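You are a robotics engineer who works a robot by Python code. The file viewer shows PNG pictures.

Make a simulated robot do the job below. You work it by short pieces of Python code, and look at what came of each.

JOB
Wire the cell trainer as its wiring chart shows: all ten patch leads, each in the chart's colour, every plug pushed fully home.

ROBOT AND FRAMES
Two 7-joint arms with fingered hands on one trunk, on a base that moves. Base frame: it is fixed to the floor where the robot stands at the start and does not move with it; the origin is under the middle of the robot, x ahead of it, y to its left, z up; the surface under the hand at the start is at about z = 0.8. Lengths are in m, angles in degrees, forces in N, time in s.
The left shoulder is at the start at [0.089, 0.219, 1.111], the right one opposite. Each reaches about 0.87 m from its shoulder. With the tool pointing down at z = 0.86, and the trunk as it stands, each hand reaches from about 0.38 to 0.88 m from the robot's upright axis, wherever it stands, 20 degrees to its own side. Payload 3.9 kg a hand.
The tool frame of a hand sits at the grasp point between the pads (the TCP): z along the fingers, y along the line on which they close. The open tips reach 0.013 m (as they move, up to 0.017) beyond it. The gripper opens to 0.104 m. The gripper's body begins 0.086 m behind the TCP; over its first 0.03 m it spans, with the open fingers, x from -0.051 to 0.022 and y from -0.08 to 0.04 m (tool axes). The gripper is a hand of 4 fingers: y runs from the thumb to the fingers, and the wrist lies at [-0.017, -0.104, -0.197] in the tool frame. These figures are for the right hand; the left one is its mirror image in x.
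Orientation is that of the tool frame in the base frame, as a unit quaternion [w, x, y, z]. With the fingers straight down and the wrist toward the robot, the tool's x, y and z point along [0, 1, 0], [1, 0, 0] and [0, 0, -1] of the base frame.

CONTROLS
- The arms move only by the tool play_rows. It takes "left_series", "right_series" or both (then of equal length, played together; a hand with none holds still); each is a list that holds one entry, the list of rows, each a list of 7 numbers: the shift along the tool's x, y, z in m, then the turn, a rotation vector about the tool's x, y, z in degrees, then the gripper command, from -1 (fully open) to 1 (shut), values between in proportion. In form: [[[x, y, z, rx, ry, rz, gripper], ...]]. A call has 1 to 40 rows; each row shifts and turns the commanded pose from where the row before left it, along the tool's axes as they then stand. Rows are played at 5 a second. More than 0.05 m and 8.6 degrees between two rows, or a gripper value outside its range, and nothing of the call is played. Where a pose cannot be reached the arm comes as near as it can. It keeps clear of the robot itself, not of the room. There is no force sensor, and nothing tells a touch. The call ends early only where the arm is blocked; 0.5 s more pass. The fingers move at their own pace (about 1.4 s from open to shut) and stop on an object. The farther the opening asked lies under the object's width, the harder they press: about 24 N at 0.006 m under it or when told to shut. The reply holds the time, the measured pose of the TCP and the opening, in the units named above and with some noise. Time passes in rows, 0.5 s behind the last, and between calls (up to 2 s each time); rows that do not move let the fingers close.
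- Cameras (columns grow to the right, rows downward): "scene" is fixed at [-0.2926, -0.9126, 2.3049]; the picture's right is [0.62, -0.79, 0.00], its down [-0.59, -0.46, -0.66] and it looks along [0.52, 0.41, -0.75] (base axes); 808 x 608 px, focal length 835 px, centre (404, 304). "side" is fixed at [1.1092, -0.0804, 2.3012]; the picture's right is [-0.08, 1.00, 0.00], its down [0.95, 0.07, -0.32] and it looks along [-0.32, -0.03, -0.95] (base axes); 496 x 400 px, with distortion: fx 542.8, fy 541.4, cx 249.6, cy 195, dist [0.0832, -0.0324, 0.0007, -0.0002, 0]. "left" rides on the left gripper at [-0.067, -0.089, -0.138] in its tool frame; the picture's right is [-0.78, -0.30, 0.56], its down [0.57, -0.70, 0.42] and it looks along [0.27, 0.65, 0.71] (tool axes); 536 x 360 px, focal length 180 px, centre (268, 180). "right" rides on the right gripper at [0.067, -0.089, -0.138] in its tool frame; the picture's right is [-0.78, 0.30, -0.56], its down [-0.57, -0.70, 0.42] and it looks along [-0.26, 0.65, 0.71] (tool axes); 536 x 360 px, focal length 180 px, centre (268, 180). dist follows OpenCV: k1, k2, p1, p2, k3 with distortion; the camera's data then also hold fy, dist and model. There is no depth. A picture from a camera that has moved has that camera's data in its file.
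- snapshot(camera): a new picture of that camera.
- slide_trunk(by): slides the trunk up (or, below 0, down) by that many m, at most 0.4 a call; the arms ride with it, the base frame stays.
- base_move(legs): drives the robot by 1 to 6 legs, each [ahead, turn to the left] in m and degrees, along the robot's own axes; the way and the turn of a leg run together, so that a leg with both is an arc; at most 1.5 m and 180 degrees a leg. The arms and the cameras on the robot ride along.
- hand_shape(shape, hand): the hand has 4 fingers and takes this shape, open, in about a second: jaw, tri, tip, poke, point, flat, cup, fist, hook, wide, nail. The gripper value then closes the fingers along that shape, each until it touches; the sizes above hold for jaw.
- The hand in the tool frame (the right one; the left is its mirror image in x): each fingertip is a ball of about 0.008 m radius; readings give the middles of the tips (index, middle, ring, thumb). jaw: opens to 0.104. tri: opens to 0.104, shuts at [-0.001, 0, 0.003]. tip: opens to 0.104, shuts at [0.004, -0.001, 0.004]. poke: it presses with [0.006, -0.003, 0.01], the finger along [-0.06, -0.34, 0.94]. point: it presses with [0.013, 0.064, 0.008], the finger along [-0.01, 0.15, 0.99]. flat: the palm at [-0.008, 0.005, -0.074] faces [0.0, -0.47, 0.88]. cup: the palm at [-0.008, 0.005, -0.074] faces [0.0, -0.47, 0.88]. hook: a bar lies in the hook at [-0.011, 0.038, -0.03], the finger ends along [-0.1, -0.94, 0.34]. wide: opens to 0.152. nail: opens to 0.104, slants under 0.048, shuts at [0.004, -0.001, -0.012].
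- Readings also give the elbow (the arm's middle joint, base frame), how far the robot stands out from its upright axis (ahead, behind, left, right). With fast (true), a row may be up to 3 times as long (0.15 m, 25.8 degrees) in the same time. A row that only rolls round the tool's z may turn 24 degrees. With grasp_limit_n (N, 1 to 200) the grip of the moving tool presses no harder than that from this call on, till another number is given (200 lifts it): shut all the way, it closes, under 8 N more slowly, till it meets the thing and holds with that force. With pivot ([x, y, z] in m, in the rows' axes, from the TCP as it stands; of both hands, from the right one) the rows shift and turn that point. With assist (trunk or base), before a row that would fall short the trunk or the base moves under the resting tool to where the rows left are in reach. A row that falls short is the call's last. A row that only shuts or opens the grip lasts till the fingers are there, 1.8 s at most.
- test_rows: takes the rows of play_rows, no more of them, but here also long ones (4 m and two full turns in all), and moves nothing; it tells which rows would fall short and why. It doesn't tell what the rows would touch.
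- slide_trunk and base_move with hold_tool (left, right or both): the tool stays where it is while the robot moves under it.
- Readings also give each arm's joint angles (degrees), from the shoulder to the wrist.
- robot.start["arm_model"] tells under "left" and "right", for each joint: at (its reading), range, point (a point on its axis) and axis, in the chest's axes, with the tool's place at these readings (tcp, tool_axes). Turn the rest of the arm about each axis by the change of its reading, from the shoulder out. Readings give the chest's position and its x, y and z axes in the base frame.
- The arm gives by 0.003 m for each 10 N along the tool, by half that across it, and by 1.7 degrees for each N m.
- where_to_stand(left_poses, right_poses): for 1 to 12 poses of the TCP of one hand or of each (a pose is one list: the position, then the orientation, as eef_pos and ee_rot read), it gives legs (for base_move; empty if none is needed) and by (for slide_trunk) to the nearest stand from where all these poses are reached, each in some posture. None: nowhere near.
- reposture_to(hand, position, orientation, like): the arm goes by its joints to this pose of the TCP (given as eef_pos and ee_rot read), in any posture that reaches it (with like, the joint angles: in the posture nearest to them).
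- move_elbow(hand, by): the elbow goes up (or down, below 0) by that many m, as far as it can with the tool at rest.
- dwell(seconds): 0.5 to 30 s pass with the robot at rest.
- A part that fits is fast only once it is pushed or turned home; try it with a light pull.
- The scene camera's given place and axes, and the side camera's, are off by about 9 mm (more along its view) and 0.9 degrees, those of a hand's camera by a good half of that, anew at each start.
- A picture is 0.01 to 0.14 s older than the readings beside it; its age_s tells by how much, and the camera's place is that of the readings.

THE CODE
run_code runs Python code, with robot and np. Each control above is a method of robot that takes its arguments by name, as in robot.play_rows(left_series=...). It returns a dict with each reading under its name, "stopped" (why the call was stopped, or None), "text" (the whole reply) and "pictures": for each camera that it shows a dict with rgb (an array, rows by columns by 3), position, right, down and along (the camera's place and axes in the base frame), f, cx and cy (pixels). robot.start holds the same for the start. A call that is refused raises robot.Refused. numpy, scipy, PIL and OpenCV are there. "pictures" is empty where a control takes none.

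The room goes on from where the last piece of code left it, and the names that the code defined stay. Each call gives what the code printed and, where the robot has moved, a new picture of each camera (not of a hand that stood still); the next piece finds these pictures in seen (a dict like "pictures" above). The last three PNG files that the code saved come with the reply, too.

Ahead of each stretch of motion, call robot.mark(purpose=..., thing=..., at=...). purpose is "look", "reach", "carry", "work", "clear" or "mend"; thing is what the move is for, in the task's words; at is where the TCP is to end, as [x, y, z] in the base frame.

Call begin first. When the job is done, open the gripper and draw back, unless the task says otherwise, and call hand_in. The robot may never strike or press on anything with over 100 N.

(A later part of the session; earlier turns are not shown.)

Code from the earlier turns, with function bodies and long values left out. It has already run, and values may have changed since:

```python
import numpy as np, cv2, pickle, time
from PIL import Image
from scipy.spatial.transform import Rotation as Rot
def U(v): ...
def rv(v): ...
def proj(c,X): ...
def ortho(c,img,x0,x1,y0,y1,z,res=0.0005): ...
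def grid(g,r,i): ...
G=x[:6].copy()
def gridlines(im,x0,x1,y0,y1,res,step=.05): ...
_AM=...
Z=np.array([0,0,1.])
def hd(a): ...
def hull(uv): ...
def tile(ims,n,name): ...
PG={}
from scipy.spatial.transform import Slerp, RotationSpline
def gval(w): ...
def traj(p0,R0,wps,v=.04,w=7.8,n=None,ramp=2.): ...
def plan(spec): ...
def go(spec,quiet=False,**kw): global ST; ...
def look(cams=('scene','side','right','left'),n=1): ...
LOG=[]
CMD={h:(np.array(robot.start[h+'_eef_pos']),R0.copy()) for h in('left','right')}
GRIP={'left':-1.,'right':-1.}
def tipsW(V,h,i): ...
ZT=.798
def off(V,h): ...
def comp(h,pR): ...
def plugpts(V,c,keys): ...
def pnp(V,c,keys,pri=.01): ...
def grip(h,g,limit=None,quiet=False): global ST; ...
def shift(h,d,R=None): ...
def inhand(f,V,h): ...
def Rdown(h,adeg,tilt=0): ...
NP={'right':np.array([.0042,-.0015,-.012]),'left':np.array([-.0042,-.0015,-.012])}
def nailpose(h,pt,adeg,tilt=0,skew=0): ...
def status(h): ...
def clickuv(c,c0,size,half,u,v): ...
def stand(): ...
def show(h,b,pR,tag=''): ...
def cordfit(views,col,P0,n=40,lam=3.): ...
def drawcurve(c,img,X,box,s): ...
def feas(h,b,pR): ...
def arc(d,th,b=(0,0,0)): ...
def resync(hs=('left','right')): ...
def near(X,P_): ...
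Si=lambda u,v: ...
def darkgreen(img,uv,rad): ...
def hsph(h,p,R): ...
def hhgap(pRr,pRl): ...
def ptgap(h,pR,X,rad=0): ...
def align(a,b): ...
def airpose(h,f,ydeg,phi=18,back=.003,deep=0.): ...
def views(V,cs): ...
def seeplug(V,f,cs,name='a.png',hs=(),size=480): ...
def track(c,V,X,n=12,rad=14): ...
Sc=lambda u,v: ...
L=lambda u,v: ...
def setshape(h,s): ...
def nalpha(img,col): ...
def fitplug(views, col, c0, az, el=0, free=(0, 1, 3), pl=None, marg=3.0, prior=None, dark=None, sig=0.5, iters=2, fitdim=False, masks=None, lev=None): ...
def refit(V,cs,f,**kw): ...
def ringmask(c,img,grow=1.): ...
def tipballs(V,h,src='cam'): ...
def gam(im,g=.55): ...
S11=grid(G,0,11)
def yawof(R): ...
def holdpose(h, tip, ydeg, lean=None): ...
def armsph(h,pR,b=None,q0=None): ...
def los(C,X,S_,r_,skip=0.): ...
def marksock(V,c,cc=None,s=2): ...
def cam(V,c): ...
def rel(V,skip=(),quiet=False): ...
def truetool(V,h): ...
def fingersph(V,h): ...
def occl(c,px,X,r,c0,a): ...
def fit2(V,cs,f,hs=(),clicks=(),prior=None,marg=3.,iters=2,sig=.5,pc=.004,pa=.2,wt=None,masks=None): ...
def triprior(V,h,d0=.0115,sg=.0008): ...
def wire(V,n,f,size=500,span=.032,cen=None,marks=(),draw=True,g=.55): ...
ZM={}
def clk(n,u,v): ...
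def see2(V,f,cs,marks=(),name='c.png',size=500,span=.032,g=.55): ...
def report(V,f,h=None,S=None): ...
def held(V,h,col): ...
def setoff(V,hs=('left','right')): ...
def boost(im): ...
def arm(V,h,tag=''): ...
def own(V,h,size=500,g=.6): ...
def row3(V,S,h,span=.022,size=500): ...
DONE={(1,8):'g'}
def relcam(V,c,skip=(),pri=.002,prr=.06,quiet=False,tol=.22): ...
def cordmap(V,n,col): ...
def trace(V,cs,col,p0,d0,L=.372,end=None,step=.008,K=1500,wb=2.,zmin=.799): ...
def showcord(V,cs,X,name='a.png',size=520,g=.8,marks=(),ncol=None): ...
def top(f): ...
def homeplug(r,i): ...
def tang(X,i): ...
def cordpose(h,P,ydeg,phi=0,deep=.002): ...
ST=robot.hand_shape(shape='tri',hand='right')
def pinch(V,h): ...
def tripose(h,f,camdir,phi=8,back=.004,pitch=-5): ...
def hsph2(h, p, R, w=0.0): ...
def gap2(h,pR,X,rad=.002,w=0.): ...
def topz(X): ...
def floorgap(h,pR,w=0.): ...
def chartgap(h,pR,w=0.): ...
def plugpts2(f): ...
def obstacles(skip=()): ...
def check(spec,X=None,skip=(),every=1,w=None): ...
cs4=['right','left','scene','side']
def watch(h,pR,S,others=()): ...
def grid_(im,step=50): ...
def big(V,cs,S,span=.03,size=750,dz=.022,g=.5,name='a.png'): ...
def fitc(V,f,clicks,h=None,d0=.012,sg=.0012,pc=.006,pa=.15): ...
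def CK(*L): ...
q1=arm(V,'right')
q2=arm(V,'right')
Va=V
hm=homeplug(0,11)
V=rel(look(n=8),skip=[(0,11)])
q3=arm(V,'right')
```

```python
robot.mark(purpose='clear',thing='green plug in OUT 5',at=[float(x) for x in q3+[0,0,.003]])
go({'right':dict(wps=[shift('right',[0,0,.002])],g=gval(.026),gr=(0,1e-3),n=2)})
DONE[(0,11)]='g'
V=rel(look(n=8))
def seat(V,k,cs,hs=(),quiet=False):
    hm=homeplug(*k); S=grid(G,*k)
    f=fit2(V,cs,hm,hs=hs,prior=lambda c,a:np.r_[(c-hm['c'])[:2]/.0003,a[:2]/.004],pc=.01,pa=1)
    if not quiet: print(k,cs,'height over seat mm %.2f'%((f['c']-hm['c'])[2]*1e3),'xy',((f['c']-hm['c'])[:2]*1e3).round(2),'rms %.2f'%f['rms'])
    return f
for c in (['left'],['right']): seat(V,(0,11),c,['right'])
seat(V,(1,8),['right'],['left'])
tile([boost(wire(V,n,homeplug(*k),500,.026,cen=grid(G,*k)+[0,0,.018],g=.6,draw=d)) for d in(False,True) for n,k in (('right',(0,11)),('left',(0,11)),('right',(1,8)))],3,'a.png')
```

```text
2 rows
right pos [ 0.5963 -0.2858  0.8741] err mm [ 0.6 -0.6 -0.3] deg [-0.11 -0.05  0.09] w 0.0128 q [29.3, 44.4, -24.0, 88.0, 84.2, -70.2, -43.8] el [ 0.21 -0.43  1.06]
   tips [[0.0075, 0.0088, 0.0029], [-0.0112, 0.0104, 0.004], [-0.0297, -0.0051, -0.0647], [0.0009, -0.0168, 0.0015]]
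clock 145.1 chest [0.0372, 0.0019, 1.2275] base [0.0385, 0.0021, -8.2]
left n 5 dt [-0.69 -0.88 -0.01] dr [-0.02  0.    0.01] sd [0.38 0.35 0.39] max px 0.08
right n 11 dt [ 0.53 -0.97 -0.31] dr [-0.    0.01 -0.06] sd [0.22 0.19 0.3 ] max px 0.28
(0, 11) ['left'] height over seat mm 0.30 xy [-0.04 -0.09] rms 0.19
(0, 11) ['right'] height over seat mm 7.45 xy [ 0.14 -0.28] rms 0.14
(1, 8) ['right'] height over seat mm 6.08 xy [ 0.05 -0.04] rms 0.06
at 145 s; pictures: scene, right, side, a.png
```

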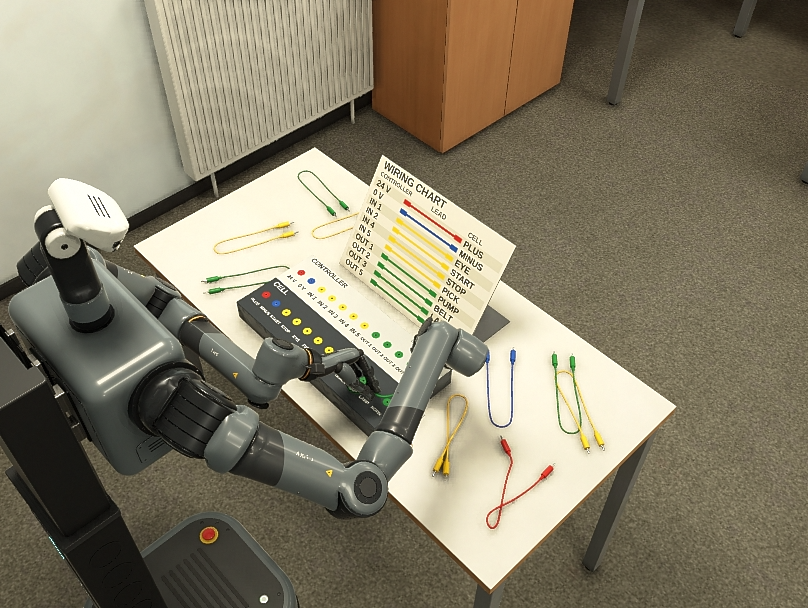

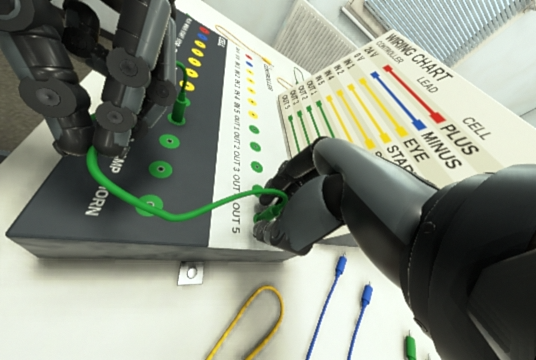

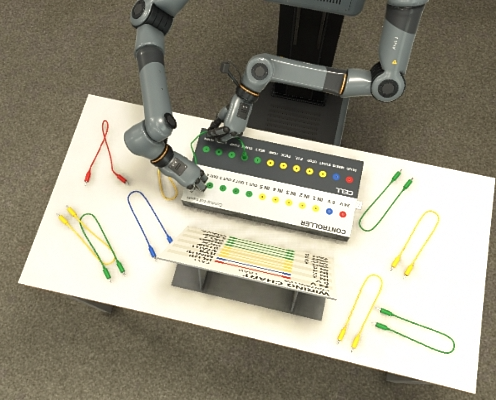

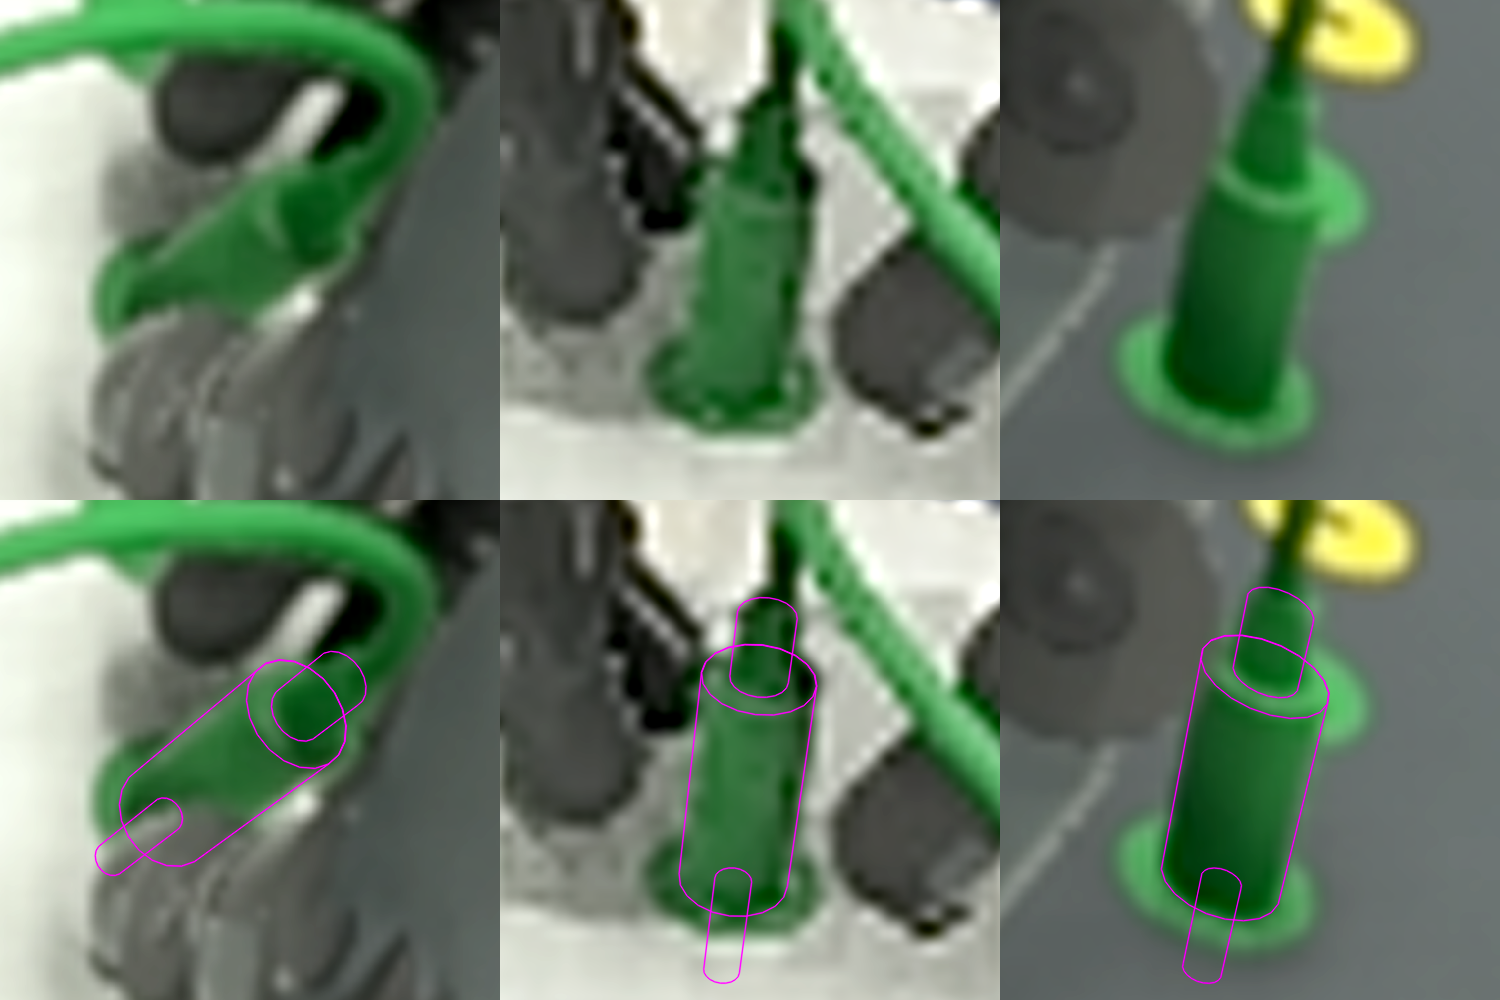

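```python
P_=pinch(V,'left')
X1=trace(V,cs4,'g',top(homeplug(0,11)),Z,L=.176,end=P_); X2=trace(V,cs4,'g',top(homeplug(1,8)),Z,L=.184,end=P_)
X=np.r_[X1,X2[::-1]]; print(X[::3].round(3)); showcord(V,cs4,X,size=500,ncol=2)
print({k:(v['c'].round(4),round(v['az'],1)) for k,v in PG.items()})
im=ortho(cam(V,'side'),V['side']['rgb'],.40,1.10,-.02,.62,.802,.0007); Image.fromarray(gridlines(im,.40,1.10,-.02,.62,.0007)).save('b.png')
```

```text
[[ 0.598 -0.287  0.888]
 [ 0.588 -0.286  0.909]
 [ 0.566 -0.286  0.916]
 [ 0.543 -0.292  0.914]
 [ 0.521 -0.303  0.913]
 [ 0.499 -0.304  0.909]
 [ 0.48  -0.289  0.907]
 [ 0.465 -0.271  0.906]
 [ 0.473 -0.269  0.923]
 [ 0.491 -0.267  0.938]
 [ 0.502 -0.249  0.948]
 [ 0.504 -0.225  0.949]
 [ 0.503 -0.203  0.94 ]
 [ 0.502 -0.182  0.93 ]
 [ 0.506 -0.162  0.918]
 [ 0.512 -0.157  0.896]]
{'R1': (array([ 0.6079, -0.4504,  0.8036]), np.float64(64.9)), 'R2': (array([ 0.6213, -0.4717,  0.8088]), np.float64(31.4)), 'B1': (array([ 0.7774, -0.361 ,  0.8053]), np.float64(31.9)), 'B2': (array([ 0.7992, -0.3946,  0.8052]), np.float64(32.4)), 'Y1a': (array([ 0.471 , -0.4358,  0.8038]), np.float64(86.0)), 'Y1b': (array([ 0.4106, -0.4408,  0.8042]), np.float64(99.2)), 'G1a': (array([ 0.6066, -0.5456,  0.8047]), np.float64(1.6)), 'G1b': (array([ 0.6065, -0.5856,  0.8045]), np.float64(-0.6)), 'G2a': (array([ 0.8449, -0.4768,  0.805 ]), np.float64(28.1)), 'G2b': (array([ 0.8654, -0.5107,  0.804 ]), np.float64(27.9)), 'Y2a': (array([ 0.6921, -0.6326,  0.8049]), np.float64(-128.7)), 'Y2b': (array([ 0.7233, -0.6581,  0.8041]), np.float64(-128.7)), 'G3a': (array([0.5418, 0.3174, 0.8046]), np.float64(144.3)), 'G3b': (array([0.5184, 0.2854, 0.8046]), np.float64(143.4)), 'Y3a': (array([0.7943, 0.3157, 0.8038]), np.float64(-29.7)), 'Y3b': (array([0.7747, 0.2812, 0.804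 ]), np.float64(-28.9)), 'G4a': (array([0.9122, 0.2545, 0.8042]), np.float64(-107.1)), 'G4b': (array([0.9504, 0.2426, 0.8037]), np.float64(-107.2)), 'Y4a': (array([0.9972, 0.174 , 0.8038]), np.float64(-23.5)), 'Y4b': (array([0.9803, 0.138 , 0.8038]), np.float64(-23.9))}
at 145 s; pictures: a.png, b.png
```

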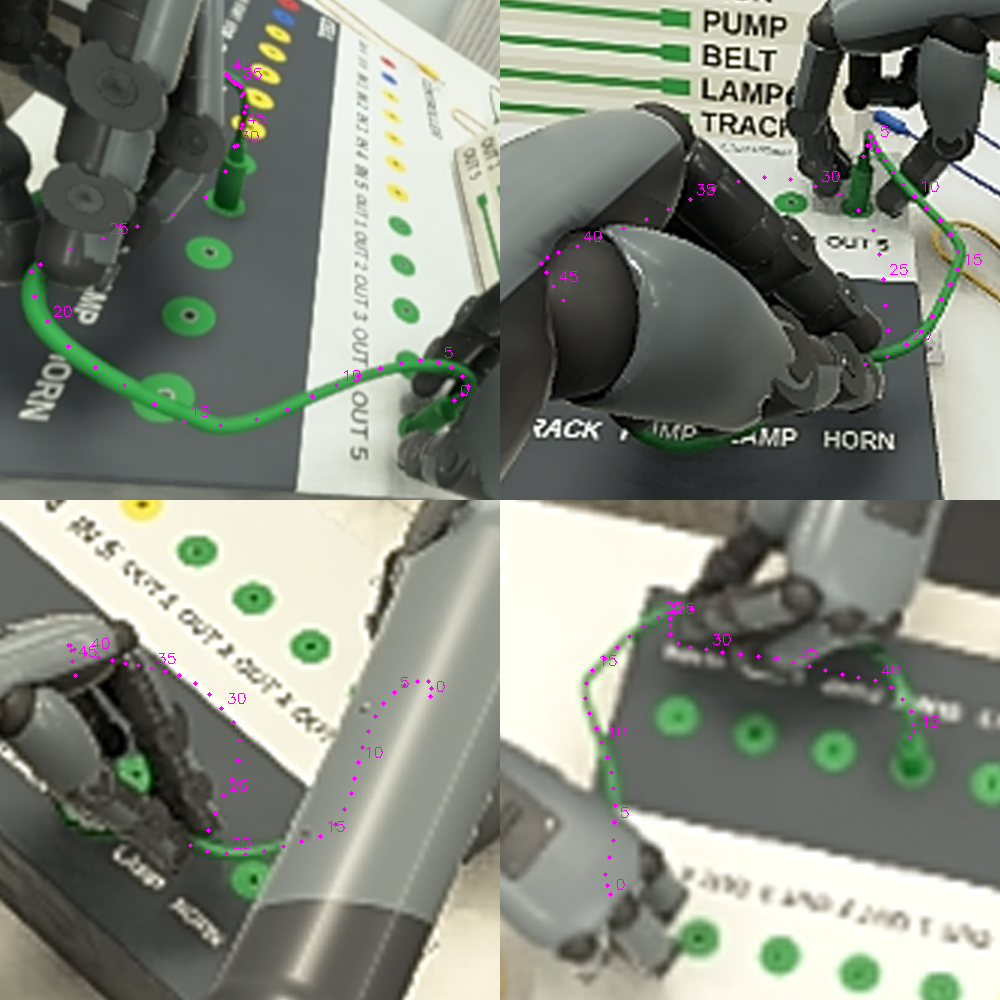

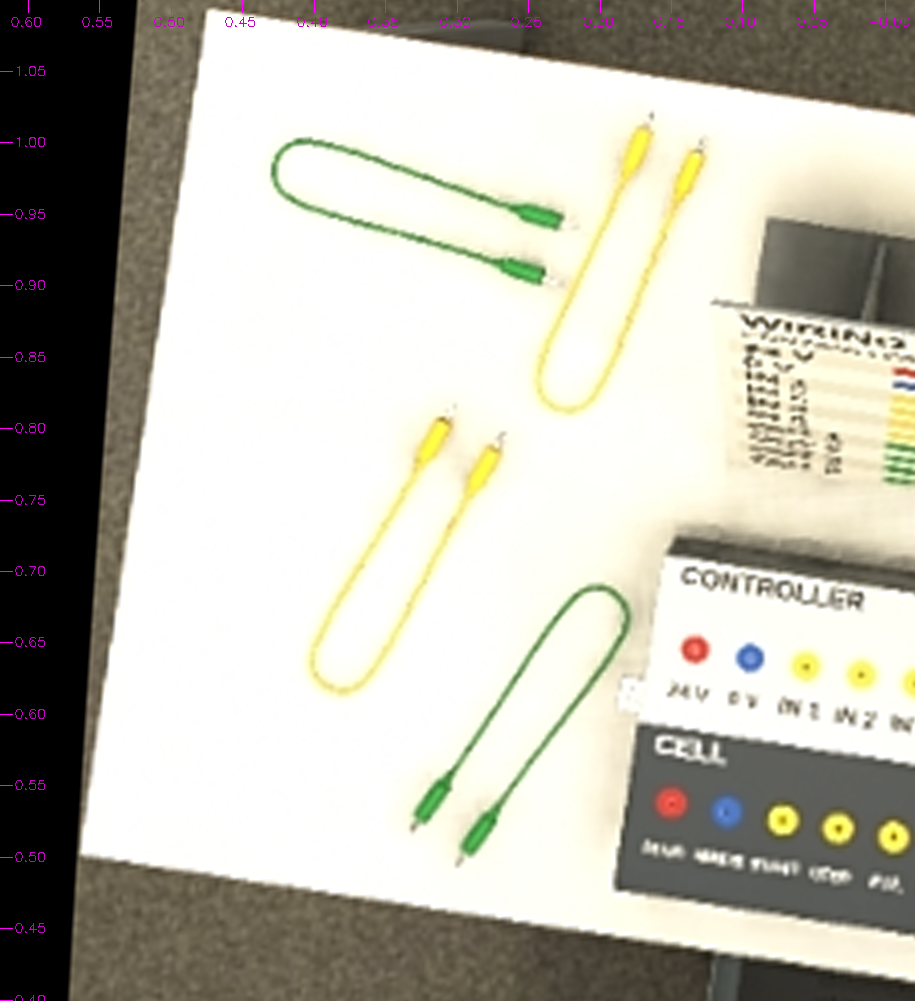

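```python
import linecache
ks=[k for k in linecache.cache if k.startswith('code')]; ks.sort(key=lambda k:int(k[4:]))
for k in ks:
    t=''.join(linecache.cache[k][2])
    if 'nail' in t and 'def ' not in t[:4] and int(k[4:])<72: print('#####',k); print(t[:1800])
print(NP)
for L in LOG:
    if L['right_shape']=='nail' or L['left_shape']=='nail': print(L['clock'],np.round(L['right_eef_pos'],4),L['right_width'],np.round(np.array(L['right_fingertips'])[[0,3]]*1e3,1).tolist())
```

```text
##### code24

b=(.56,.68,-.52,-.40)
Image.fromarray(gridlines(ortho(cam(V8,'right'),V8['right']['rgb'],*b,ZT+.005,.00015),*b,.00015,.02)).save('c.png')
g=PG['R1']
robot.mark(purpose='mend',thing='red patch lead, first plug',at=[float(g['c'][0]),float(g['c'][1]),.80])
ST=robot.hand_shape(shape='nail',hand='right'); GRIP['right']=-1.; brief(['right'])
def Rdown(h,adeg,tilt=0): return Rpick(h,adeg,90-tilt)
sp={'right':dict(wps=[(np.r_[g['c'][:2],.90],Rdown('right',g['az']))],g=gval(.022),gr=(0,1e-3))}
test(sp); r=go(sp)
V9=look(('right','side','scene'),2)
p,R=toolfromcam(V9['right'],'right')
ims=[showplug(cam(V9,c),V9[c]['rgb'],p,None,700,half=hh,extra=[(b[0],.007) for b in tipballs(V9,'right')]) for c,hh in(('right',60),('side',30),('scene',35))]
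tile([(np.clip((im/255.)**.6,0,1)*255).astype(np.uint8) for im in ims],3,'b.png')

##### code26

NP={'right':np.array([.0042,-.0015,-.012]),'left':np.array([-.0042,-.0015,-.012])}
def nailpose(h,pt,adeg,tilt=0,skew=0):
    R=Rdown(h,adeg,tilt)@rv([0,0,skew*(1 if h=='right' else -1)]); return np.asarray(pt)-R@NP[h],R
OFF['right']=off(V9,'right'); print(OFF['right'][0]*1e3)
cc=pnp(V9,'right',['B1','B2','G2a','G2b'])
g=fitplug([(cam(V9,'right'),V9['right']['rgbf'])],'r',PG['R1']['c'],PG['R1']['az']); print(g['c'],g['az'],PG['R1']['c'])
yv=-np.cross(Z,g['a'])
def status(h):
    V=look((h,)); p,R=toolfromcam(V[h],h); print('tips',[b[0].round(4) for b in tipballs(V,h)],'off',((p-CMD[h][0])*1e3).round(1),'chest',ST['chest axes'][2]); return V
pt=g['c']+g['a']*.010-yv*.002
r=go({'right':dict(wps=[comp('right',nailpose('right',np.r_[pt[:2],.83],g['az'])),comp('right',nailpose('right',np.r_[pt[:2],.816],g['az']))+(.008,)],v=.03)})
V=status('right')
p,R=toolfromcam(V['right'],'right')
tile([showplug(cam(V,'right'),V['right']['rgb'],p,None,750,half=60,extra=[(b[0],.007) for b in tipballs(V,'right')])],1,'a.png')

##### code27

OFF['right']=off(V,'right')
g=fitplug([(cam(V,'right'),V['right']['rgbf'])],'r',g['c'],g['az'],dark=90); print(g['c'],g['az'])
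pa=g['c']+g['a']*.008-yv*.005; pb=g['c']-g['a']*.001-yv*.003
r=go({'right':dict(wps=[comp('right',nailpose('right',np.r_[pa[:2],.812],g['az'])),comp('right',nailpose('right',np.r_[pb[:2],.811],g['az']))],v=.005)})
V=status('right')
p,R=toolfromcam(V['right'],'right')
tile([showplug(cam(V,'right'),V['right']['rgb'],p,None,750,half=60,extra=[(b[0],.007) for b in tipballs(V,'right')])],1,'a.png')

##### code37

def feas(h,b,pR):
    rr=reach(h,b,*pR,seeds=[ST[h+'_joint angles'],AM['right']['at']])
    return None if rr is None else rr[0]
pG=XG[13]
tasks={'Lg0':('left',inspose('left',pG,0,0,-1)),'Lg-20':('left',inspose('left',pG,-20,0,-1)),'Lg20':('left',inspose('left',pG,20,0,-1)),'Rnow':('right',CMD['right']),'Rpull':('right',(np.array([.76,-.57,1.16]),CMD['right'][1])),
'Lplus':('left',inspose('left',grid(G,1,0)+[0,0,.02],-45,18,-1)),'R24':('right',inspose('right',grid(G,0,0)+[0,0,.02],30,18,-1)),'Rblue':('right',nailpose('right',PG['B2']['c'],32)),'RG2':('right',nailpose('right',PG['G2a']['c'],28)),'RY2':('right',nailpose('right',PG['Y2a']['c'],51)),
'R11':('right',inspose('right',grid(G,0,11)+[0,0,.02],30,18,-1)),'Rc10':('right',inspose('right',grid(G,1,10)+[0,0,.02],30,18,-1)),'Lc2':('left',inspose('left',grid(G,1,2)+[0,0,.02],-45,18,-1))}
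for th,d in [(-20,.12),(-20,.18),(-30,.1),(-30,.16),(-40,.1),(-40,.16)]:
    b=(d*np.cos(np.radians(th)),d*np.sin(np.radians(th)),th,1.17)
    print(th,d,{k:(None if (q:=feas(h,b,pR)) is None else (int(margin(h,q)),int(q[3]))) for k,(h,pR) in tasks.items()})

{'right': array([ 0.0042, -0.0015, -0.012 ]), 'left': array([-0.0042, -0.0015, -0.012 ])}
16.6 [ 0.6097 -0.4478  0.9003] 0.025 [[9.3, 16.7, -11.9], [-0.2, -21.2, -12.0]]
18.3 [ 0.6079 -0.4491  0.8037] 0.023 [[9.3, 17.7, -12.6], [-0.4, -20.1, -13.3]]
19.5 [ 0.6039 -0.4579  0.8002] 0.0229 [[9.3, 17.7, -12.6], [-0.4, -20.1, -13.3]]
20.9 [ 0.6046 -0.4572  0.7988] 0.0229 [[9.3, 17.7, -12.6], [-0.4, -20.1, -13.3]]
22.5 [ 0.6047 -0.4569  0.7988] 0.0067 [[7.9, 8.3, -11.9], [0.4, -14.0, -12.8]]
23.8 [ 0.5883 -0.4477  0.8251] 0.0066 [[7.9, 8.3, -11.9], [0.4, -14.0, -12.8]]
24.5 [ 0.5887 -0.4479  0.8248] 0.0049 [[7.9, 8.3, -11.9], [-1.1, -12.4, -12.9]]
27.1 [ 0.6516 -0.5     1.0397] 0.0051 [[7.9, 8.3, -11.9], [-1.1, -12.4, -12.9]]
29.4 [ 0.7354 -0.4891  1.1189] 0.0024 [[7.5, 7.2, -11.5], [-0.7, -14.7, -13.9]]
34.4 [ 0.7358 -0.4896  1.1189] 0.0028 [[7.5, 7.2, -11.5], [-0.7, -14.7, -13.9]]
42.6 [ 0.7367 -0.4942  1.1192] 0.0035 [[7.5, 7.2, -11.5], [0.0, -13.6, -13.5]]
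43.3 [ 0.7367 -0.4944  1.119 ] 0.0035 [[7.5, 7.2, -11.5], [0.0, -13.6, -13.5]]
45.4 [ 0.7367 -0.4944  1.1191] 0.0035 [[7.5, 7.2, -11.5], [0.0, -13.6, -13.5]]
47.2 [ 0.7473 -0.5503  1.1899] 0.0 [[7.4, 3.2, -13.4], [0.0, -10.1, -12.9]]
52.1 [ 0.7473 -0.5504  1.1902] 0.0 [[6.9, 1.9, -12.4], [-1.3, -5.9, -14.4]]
at 145 s; pictures: none, as the robot has not moved
```

```python
src='''
NPIN={'right':np.array([.0045,-.0015,-.012]),'left':np.array([-.0045,-.0015,-.012])}
def nailp(h,f,ztcp,flip=False,skew=14,along=0.):
    a=hd(f['az']); R=Rdown(h,f['az']+(180 if flip else 0))@rv([0,0,skew*(1 if h=='right' else -1)])
    p=f['c']+a*along-R@NPIN[h]; p[2]=ztcp; return p,R
def cordp(h,P,t,ydeg_hint=None,phi=None,deep=.002):
    # t: cord direction toward the camera side
    sg=1 if h=='right' else -1; yd=np.degrees(np.arctan2(t[1],t[0]))-90*sg if ydeg_hint is None else ydeg_hint
    ph=np.degrees(np.arcsin(t[2])) if phi is None else phi
    return cordpose(h,P,yd,ph,deep)
def slerp(Ra,Rb,u): return Slerp([0,1],Rot.from_matrix([Ra,Rb]))(u).as_matrix()
'''
open('lib12.py','w').write(src); exec(src)
g=PG['G3b']; PN=nailp('left',g,.80,True); print(PN[0],yawof(PN[1]),(PN[1]@U([-.25,.97,0]))@hd(g['az']))
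print(_AM['left']['rng'].tolist())
for z in(.80,.925): show('left',stand(),(np.r_[PN[0][:2],z],PN[1]),z)
t=U(hd(g['az'])+Z*1.0); Pc=g['c']-hd(g['az'])*.11; Pc[2]=.862
PB=cordp('right',Pc,t); print(PB[0],yawof(PB[1])); show('right',stand(),PB); print(hhgap(PB,(np.r_[PN[0][:2],.925],PN[1])),floorgap('right',PB,.028),chartgap('right',PB,.028))
```

```text
[0.5149 0.2885 0.8   ] 67.3944776764592 -0.007896280551153937
[[-66.0, 170.0], [-23.0, 147.0], [-147.0, 147.0], [2.0, 144.0], [-164.0, 164.0], [-115.0, 115.0], [-172.0, 172.0]]
0.8 left ([-9.0, 15.0, -14.0, 110.0, -25.0, -96.0, 86.0], 'el', [0.13, 0.28, 0.95])
0.925 left ([-56.0, 141.0, 27.0, 133.0, 65.0, -69.0, 154.0], 'el', [0.31, 0.39, 1.37])
[0.6073 0.2193 0.8641] 51.77434025189373
 right -
(0.061, (29, 29)) 16.6 126.6
at 145 s; pictures: none, as the robot has not moved
```

```python
g=PG['G3b']; PN=nailp('right',g,.80,False); print(PN[0],yawof(PN[1]))
def liftarc(h,PN,g,th_end=70,L=.19,n=4,extra=.05,back=0.):
    a=hd(g['az']); c=PN[0]+PN[1]@NPIN[h]; U0=c-a*L; ax=np.cross(a,Z); out=[]
    for k in range(1,n+1):
        th=th_end*k/n; Q=rv(ax*th); P=U0+Q@a*L+Z*extra*(k/n)**2+a*back*k/n; R=Q@PN[1]; out.append((P-R@NPIN[h],R))
    return out
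LA=liftarc('right',PN,g,72,back=.03)
show('right',stand(),PN); show('right',stand(),(PN[0]+[0,0,.12],PN[1]))
for q in LA: show('right',stand(),q,str(q[0].round(3))); print('   floor',floorgap('right',q),'chart',chartgap('right',q))
Pc=LA[-1][0]+LA[-1][1]@NPIN['right']-Z*.115-hd(g['az'])*.02
for yl in(10,30,50):
    PB=cordpose('left',Pc,yl,65); show('left',stand(),PB,yl); print('   ',hhgap(LA[-1],PB),floorgap('left',PB,.028))
W=cordpose('left',np.array([.52,.42,.99]),15,55); show('left',stand(),W); print(hhgap(PN,W),[hhgap(q,W)[0] for q in LA])
```

```text
[0.5225 0.2829 0.8   ] 39.3944776764592
 right ([59.0, -20.0, -85.0, 49.0, 28.0, -47.0, 52.0], 'el', [0.3, -0.1, 1.08])
 right ([61.0, -16.0, -69.0, 67.0, 26.0, -66.0, 45.0], 'el', [0.32, -0.12, 1.09])
[0.521 0.284 0.861] right ([57.0, -15.0, -67.0, 59.0, 41.0, -53.0, 39.0], 'el', [0.31, -0.12, 1.07])
   floor 47.8 chart 263.4
[0.533 0.275 0.924] right ([62.0, -10.0, -57.0, 61.0, 65.0, -55.0, 31.0], 'el', [0.33, -0.14, 1.1])
   floor 99.7 chart 253.7
[0.558 0.257 0.983] right ([70.0, -7.0, -51.0, 50.0, 94.0, -59.0, 21.0], 'el', [0.35, -0.15, 1.13])
   floor 128.2 chart 224.4
[0.592 0.231 1.034] right -
   floor 154.1 chart 167.7
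10 left ([-12.0, 66.0, -21.0, 102.0, -9.0, 12.0, 136.0], 'el', [0.16, 0.47, 1.1])
    (0.039, (13, 2)) 77.4
30 left ([-20.0, 52.0, -15.0, 112.0, -24.0, -11.0, 144.0], 'el', [0.11, 0.44, 1.05])
    (0.042, (13, 2)) 74.4
50 left ([-20.0, 39.0, -18.0, 117.0, -37.0, -36.0, 147.0], 'el', [0.09, 0.39, 1.0])
    (0.046, (13, 2)) 72.5
 left ([-19.0, 27.0, 47.0, 116.0, 85.0, -74.0, 19.0], 'el', [0.08, 0.37, 0.99])
(0.137, (23, 5)) [0.119, 0.118, 0.133, 0.171]
at 145 s; pictures: none, as the robot has not moved
```

```python
Xg=np.r_[X1,np.array([[.455,-.24,.895],[.455,-.215,.895],[.462,-.19,.905],[.478,-.168,.918],[.498,-.16,.918],[.51,-.158,.90]])]
pr,Rr=CMD['right']; pl,Rl=CMD['left']
W=cordpose('left',np.array([.50,.42,.99]),45,50); PN=nailp('right',g,.80,False); Ph=(PN[0]+[0,0,.105],PN[1])
lay=(pl+[-.012,-.008,-.004],Rl)
specA={'left':dict(wps=[lay],v=.006),'right':dict(wps=[(pr+hd(-32)*.022+Z*.012,Rr,.012),(pr+hd(-32)*.035+Z*.07,Rr)],v=.03)}
check(specA,Xg[:20],skip=[])
```

```text
0 hh   89 | l [ 0.463 -0.256  0.912] floor 41.2 chart 256 plugs 45.8 cord (13.0, (9, 19)) | r [ 0.598 -0.287  0.875] floor 8.5 chart 108 plugs 7.6 cord (17.6, (10, 0))
 1 hh   98 | l [ 0.461 -0.257  0.911] floor 40.5 chart 258 plugs 47.5 cord (11.6, (9, 19)) | r [ 0.606 -0.291  0.878] floor 11.6 chart 103 plugs 7.8 cord (14.9, (9, 0))
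 2 hh  110 | l [ 0.458 -0.259  0.91 ] floor 39.5 chart 260 plugs 49.8 cord (10.2, (9, 19)) | r [ 0.614 -0.297  0.886] floor 19.8 chart 99 plugs 10.0 cord (14.3, (9, 0))
 3 hh  119 | l [ 0.455 -0.261  0.909] floor 38.5 chart 262 plugs 52.3 cord (9.5, (9, 19)) | r [ 0.62  -0.301  0.907] floor 40.8 chart 104 plugs 21.1 cord (21.2, (9, 1))
 4 hh  126 | l [ 0.453 -0.263  0.908] floor 37.7 chart 263 plugs 54.0 cord (9.5, (9, 19)) | r [ 0.624 -0.303  0.934] floor 68.2 chart 114 plugs 43.6 cord (35.4, (0, 2))
 5 hh  128 | l [ 0.452 -0.263  0.908] floor 37.5 chart 264 plugs 54.6 cord (9.5, (9, 19)) | r [ 0.625 -0.304  0.944] floor 78.4 chart 118 plugs 52.7 cord (42.7, (0, 2))
6 rows: every row is in reach
at 145 s; pictures: scene, side
```

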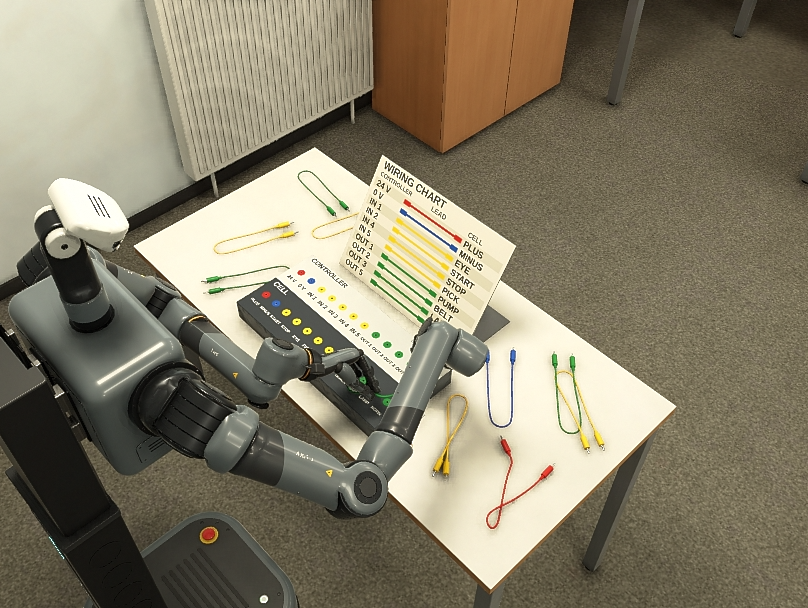

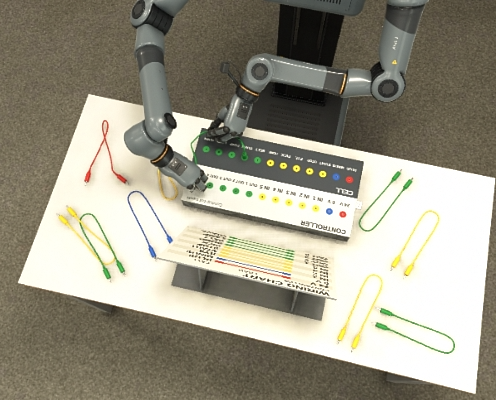

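```python
def seq(h,segs,hold=0):
    # segs: list of waypoint lists, played one after another; hold: rows at rest first
    T=[CMD[h]]*hold; cur=CMD[h]
    for s in segs:
        t=traj(*cur,s['wps'],s.get('v',.04),s.get('w',7.8),s.get('n'),s.get('ramp',2.)); T=T+t; cur=t[-1]
    return T
TL=seq('left',[dict(wps=[(pl-Rl[:,2]*.02+Z*.012,Rl,.014),(pl+[0,.04,.095],Rl,.035),(np.array([.48,.08,1.03]),slerp(Rl,W[1],.45)),W],v=.046)],hold=3)
TR=seq('right',[dict(wps=[(pr+hd(-32)*.022+Z*.012,Rr,.01),(pr+hd(-32)*.03+Z*.10,Rr,.02),(np.array([.60,-.17,1.0]),slerp(Rr,Ph[1],.3),.03),(np.array([.555,.10,.97]),slerp(Rr,Ph[1],.8)),Ph],v=.042)])
spec={'left':dict(T=TL,g=gval(.026),gr=(0,1e-3)),'right':dict(T=TR)}
check(spec,Xg,every=2)
```

```text
0 hh   88 | l [ 0.464 -0.255  0.912] floor 41.8 chart 251 plugs 45.3 cord (8.8, (30, 25)) | r [ 0.598 -0.287  0.875] floor 8.5 chart 109 plugs 7.6 cord (17.7, (10, 0))
 2 hh  105 | l [ 0.464 -0.255  0.912] floor 41.8 chart 251 plugs 45.3 cord (8.8, (30, 25)) | r [ 0.613 -0.296  0.883] floor 17.1 chart 99 plugs 9.5 cord (14.3, (9, 0))
 4 hh  116 | l [ 0.462 -0.252  0.919] floor 48.4 chart 256 plugs 47.5 cord (10.1, (30, 25)) | r [ 0.618 -0.299  0.914] floor 48.4 chart 110 plugs 25.1 cord (22.0, (9, 2))
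 6 hh  123 | l [ 0.462 -0.238  0.952] floor 81.2 chart 274 plugs 64.1 cord (27.4, (31, 26)) | r [ 0.621 -0.301  0.964] floor 97.9 chart 132 plugs 67.7 cord (53.5, (0, 3))
 8 hh  123 | l [ 0.464 -0.214  1.008] floor 137.5 chart 303 plugs 110.8 cord (77.9, (31, 26)) | r [ 0.618 -0.283  0.986] floor 119.7 chart 147 plugs 83.4 cord (64.6, (0, 4))
10 hh  107 | l [ 0.467 -0.158  1.018] floor 148.2 chart 314 plugs 113.4 cord (82.7, (18, 27)) | r [ 0.607 -0.212  0.998] floor 132.3 chart 172 plugs 109.2 cord (88.6, (0, 5))
12 hh   99 | l [ 0.472 -0.073  1.026] floor 155.3 chart 325 plugs 150.9 cord (128.1, (0, 26)) | r [ 0.595 -0.136  0.999] floor 133.9 chart 192 plugs 116.1 cord (103.0, (1, 27))
14 hh   92 | l [0.477 0.021 1.029] floor 158.9 chart 336 plugs 213.1 cord (196.2, (0, 27)) | r [ 0.581 -0.052  0.992] floor 127.2 chart 212 plugs 132.0 cord (117.4, (2, 27))
16 hh   71 | l [0.481 0.105 1.03 ] floor 159.3 chart 343 plugs 278.9 cord (267.7, (0, 27)) | r [0.566 0.037 0.98 ] floor 115.6 chart 230 plugs 186.0 cord (178.4, (2, 27))
18 hh   51 | l [0.486 0.184 1.026] floor 156.9 chart 351 plugs 345.5 cord (338.1, (0, 27)) | r [0.551 0.122 0.965] floor 100.9 chart 246 plugs 256.2 cord (249.4, (45, 27))
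20 hh   36 | l [0.49  0.263 1.019] floor 168.3 chart 371 plugs 414.6 cord (410.2, (0, 27)) | r [0.537 0.204 0.94 ] floor 76.3 chart 262 plugs 311.2 cord (293.9, (45, 27))
22 hh   38 | l [0.495 0.342 1.007] floor 191.4 chart 404 plugs 484.4 cord (481.2, (2, 27)) | r [0.524 0.273 0.91 ] floor 87.3 chart 286 plugs 353.6 cord (340.8, (45, 27))
24 hh   80 | l [0.499 0.411 0.994] floor 178.2 chart 442 plugs 545.4 cord (544.0, (2, 27)) | r [0.522 0.283 0.905] floor 91.7 chart 291 plugs 360.4 cord (348.1, (45, 27))
25 hh   88 | l [0.499 0.421 0.992] floor 176.1 chart 447 plugs 554.2 cord (553.1, (2, 27)) | r [0.522 0.283 0.905] floor 91.7 chart 291 plugs 360.4 cord (348.1, (45, 27))
26 rows: left hand would fall short: row 14, 15, 16, 17, 18, 19, 20, 21, 22, 23, 24, 25 (row 14: the arm would meet the robot's body; short by 0.007 m and 0.0 degrees; another posture of the arm reaches the last pose; with assist the robot looks for a place from which the rows are in reach)
right hand would fall short: row 19, 20, 21, 22, 23, 24 (row 19: the arm would meet the other arm; short by 0.014 m and 0.0 degrees; the last pose is in reach with the trunk moved by -0.05 m; with assist the robot looks for a place from which the rows are in reach)
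left fingertips at the last pose, as now bent (base frame): [[0.51, 0.42, 0.995], [0.499, 0.425, 0.982], [0.447, 0.464, 1.011], [0.497, 0.413, 0.99]]
right fingertips at the last pose, as now bent (base frame): [[0.53, 0.299, 0.899], [0.542, 0.284, 0.899], [0.537, 0.255, 0.965], [0.506, 0.269, 0.901]]
at 145 s; pictures: scene, side
```

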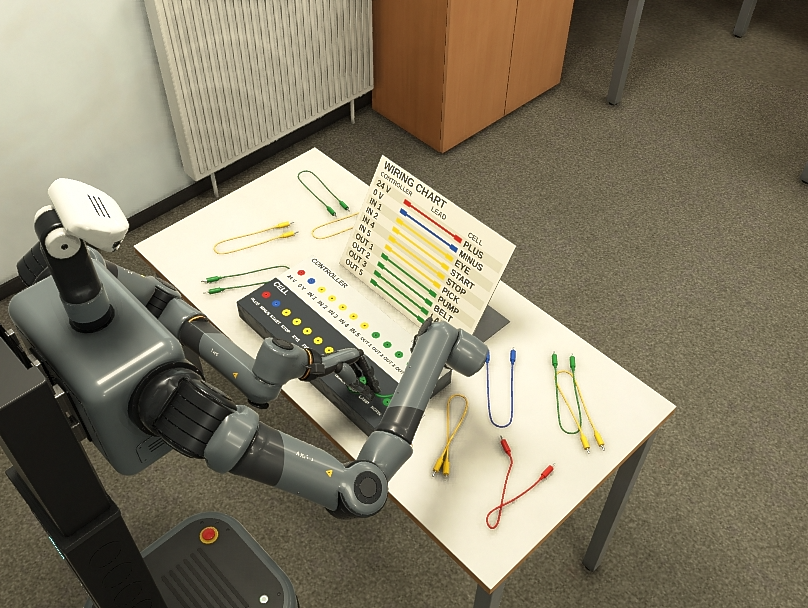

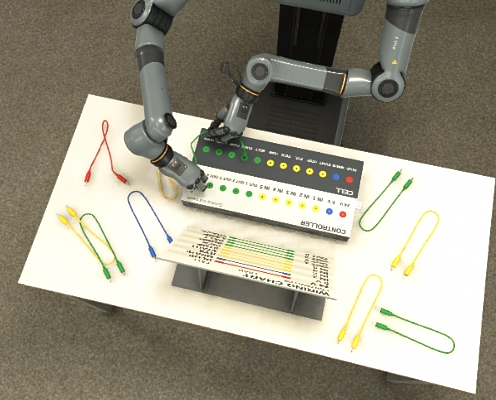

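```python
def tst(spec):
    pp=plan(spec); r=robot.test_rows(**{h+'_series':[pp[h][2][:40]] for h in pp}); t=r['text'].split('left fingertips')[0].split('right fingertips')[0].strip()
    N=len(list(pp.values())[0][0]); g=min(hhgap(pp['right'][0][k] if 'right' in pp else CMD['right'],pp['left'][0][k] if 'left' in pp else CMD['left'])[0] for k in range(N))
    print(N,'rows, hands apart',g,':',t); return 'every row' in t
for via,yl,ph in (([.56,.02,1.01],-10,30),([.58,.05,1.0],-5,20)):
  for Wp,wy,wph in (([.54,.43,.98],35,40),([.56,.43,.98],40,45)):
    W=cordpose('left',np.array(Wp),wy,wph); M_=cordpose('left',np.array(via),yl,ph)
    TL=seq('left',[dict(wps=[(pl-Rl[:,2]*.02+Z*.012,Rl,.014),(pl+[.015,.04,.085],Rl,.035),M_,W],v=.046)],hold=3)
    TR=seq('right',[dict(wps=[(pr+hd(-32)*.022+Z*.012,Rr,.008),(pr+hd(-32)*.03+Z*.10,Rr,.013),(np.array([.61,-.19,1.0]),slerp(Rr,Ph[1],.3),.025),(np.array([.555,.10,.965]),slerp(Rr,Ph[1],.8)),Ph],v=.042)])
    tst({'left':dict(T=TL,g=gval(.026),gr=(0,1e-3)),'right':dict(T=TR)})
```

```text
28 rows, hands apart 0.087 : every row is in reach
28 rows, hands apart 0.083 : every row is in reach
28 rows, hands apart 0.087 : every row is in reach
28 rows, hands apart 0.083 : every row is in reach
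at 145 s; pictures: scene, side
```

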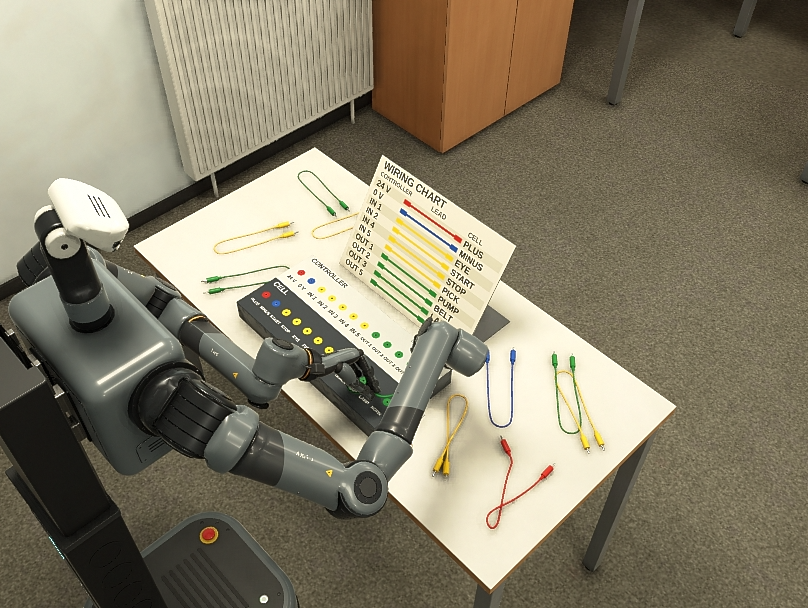

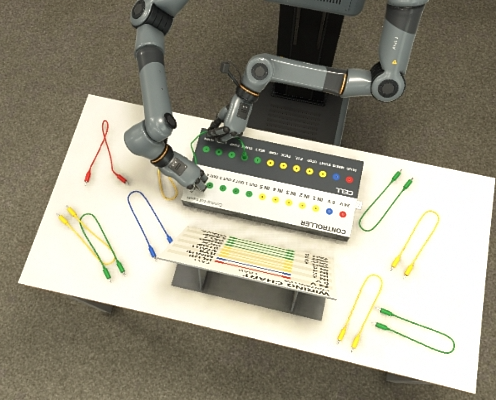

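```python
W=cordpose('left',np.array([.55,.42,.98]),35,42); M_=cordpose('left',np.array([.56,.02,1.01]),-10,30)
TL=seq('left',[dict(wps=[(pl-Rl[:,2]*.02+Z*.012,Rl,.014),(pl+[.015,.04,.085],Rl,.035),M_,W],v=.046)],hold=3)
robot.mark(purpose='reach',thing='second green patch lead (OUT 3 to LAMP)',at=[float(x) for x in Ph[0]])
go({'left':dict(T=TL,g=gval(.026),gr=(0,1e-3)),'right':dict(T=TR)})
def shape(h,s):
    global ST
    ST=robot.hand_shape(shape=s,hand=h); GRIP[h]=-1.
    if s!='nail': setshape(h,s)
shape('right','nail')
V=rel(look(n=3)); arm(V,'right')
def tablefit(V,cs,f,hs=(),pc=.004):
    f=dict(f); f['a']=U(np.r_[f['a'][:2],0]); f['c']=np.r_[f['c'][:2],ZT+.0062]
    return fit2(V,cs,f,hs=hs,prior=lambda c,a:np.r_[(c[2]-ZT-.0062)/.0008,a[2]/.01],pc=pc,pa=.3,iters=3)
for c in (['right'],['left'],['scene','side']):
    f=tablefit(V,c,PG['G3b']); print(c,f['c'],round(f['az'],1),round(f['rms'],2))
f=tablefit(V,cs4,PG['G3b']); see2(V,f,cs4,span=.05,g=.9,size=380)
```

```text
28 rows
left pos [0.5474 0.4231 0.9828] err mm [-2.2  2.7  0.6] deg [ 0.15 -0.03 -0.12] w 0.0268 q [-54.1, 66.1, 28.0, 125.7, 45.2, -24.0, 83.5] el [0.03 0.48 1.18]
   tips [[-0.0089, 0.0211, 0.0037], [0.011, 0.0213, 0.0036], [0.0299, -0.0071, -0.0541], [0.0, -0.0223, 0.0032]]
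right pos [0.5243 0.284  0.9041] err mm [ 1.8  1.1 -0.9] deg [-0.2  -0.41  0.19] w 0.0254 q [72.1, -11.0, -81.0, 68.1, 37.1, -58.7, 55.6] el [ 0.34 -0.13  1.12]
   tips [[0.0094, 0.0204, 0.0036], [-0.0109, 0.0206, 0.0032], [-0.0308, -0.007, -0.0539], [0.0001, -0.0211, 0.0032]]
clock 151.3 chest [0.0374, 0.0028, 1.2255] base [0.0385, 0.0021, -8.2]
left no sockets
right n 3 dt [0.74 0.85 0.33] dr [-0.    0.    0.01] sd [0.49 0.47 0.62] max px 0.06
 right true [0.5247 0.2842 0.9043] minus cmd mm [ 2.28  1.28 -0.73] deg [-0.25 -0.34  0.11] tips [[12.3, 55.0, 4.1], [-10.7, -2.7, -43.8], [0.1, -58.8, 2.6]]
['right'] [0.5184 0.2838 0.8047] 144.6 0.11
['left'] [0.517  0.2855 0.805 ] 144.4 0.15
['scene', 'side'] [0.5172 0.2861 0.8078] 143.2 0.33
at 152 s; pictures: scene, right, left, side, c.png
```

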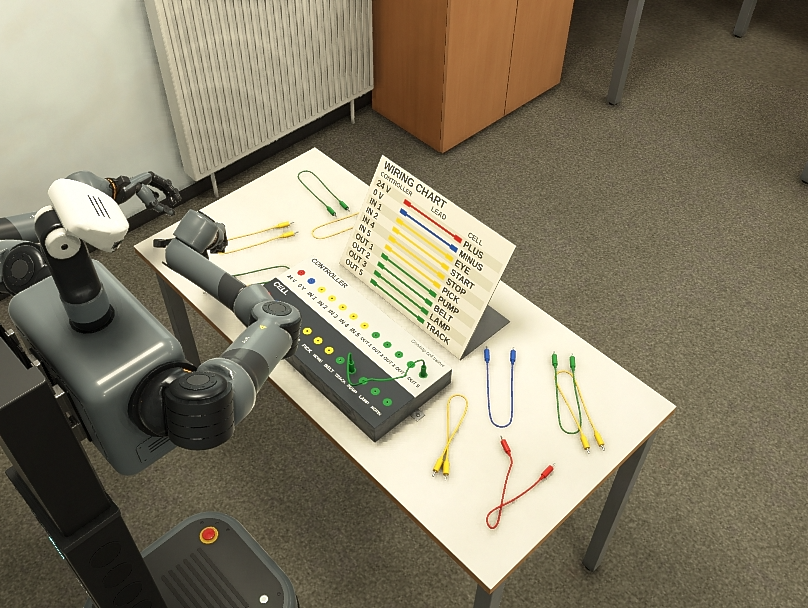

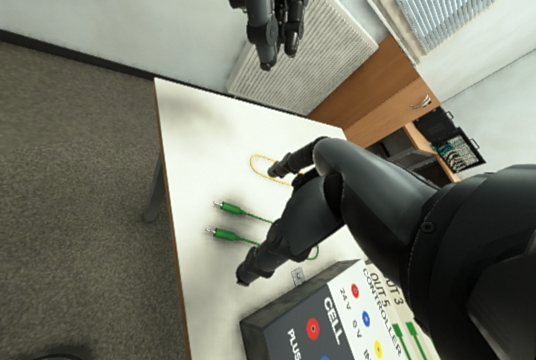

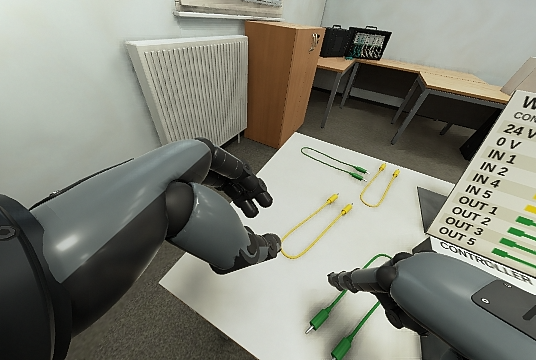

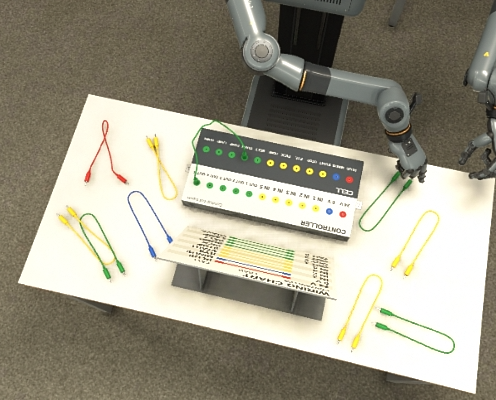

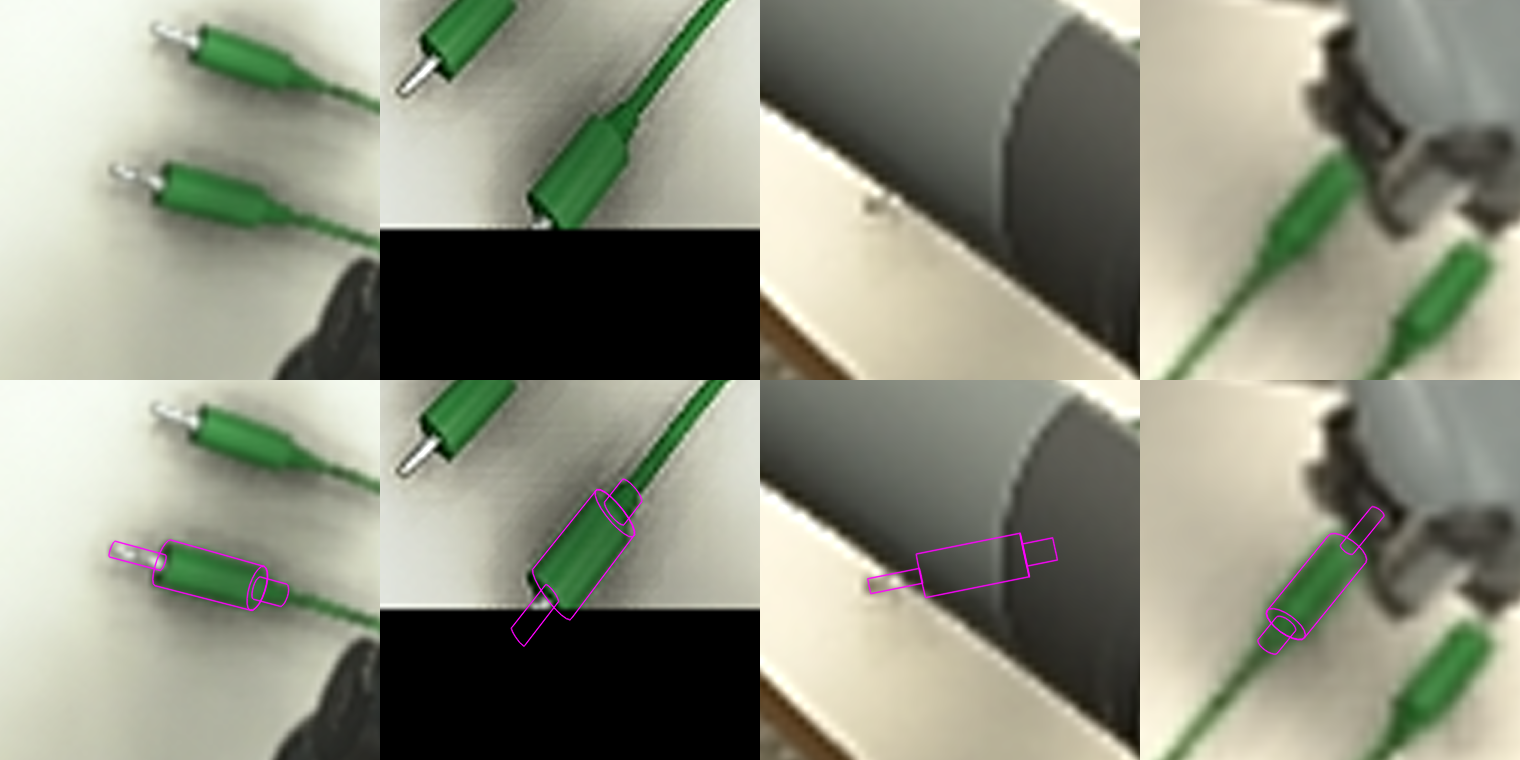

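```python
fP=tablefit(V,['right'],PG['G3b']); setoff(V,['right'])
PN=nailp('right',fP,.814,False,along=.001)
go({'right':dict(wps=[comp('right',(PN[0]+[0,0,.03],PN[1])),comp('right',PN)+(.012,)],v=.02,g=gval(.023),gr=(0,1e-3))})
V=rel(look(n=3)); arm(V,'right')
fP=tablefit(V,['right'],fP,hs=['right']); report(V,fP,'right')
p,R=truetool(V,'right'); t=np.array(ST['right_fingertips'])[[0,3]]; mid=p+R@t.mean(0); d=fP['c']-mid
print('plug - mid: along',d@fP['a']*1e3,'across',d@np.cross(Z,fP['a'])*1e3,'z',d[2]*1e3)
see2(V,fP,['right','left'],span=.04,g=.8,size=450)
```

```text
7 rows
right pos [0.52   0.2812 0.8119] err mm [ 0.6  0.5 -2.8] deg [-0.   -0.07 -0.02] w 0.0254 q [74.9, -14.7, -100.0, 57.4, 42.5, -41.5, 65.9] el [ 0.33 -0.11  1.13]
   tips [[0.0086, 0.0175, -0.0121], [-0.0104, -0.0027, -0.0452], [-0.0308, -0.007, -0.0539], [-0.0001, -0.0222, -0.0127]]
clock 154.1 chest [0.0372, 0.0027, 1.2276] base [0.0385, 0.0021, -8.2]
left n 3 dt [ 0.96 -0.92  0.35] dr [-0.   -0.01  0.  ] sd [0.68 0.74 0.78] max px 0.05
right no sockets
 right true [0.52   0.2809 0.8126] minus cmd mm [ 0.6   0.2  -2.14] deg [-0.02 -0.16 -0.04] tips [[8.6, 17.5, -12.1], [-10.4, -2.7, -45.2], [-0.1, -22.2, -12.7]]
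c [0.517  0.2837 0.8045] lean(deg x,y) [-47.6  31.9] sd [0.62 0.39 0.84] rms 0.08
   in hand c [ 4.1 -0.5  8.1] a [ 0.962 -0.272  0.005] tips along [ -0.6 -13.6   1.8] dist [27.4 53.6 30.3]
plug - mid: along -0.5739662238590544 across -1.81348839557089 z -20.52289803626206
at 154 s; pictures: scene, right, side, c.png
```

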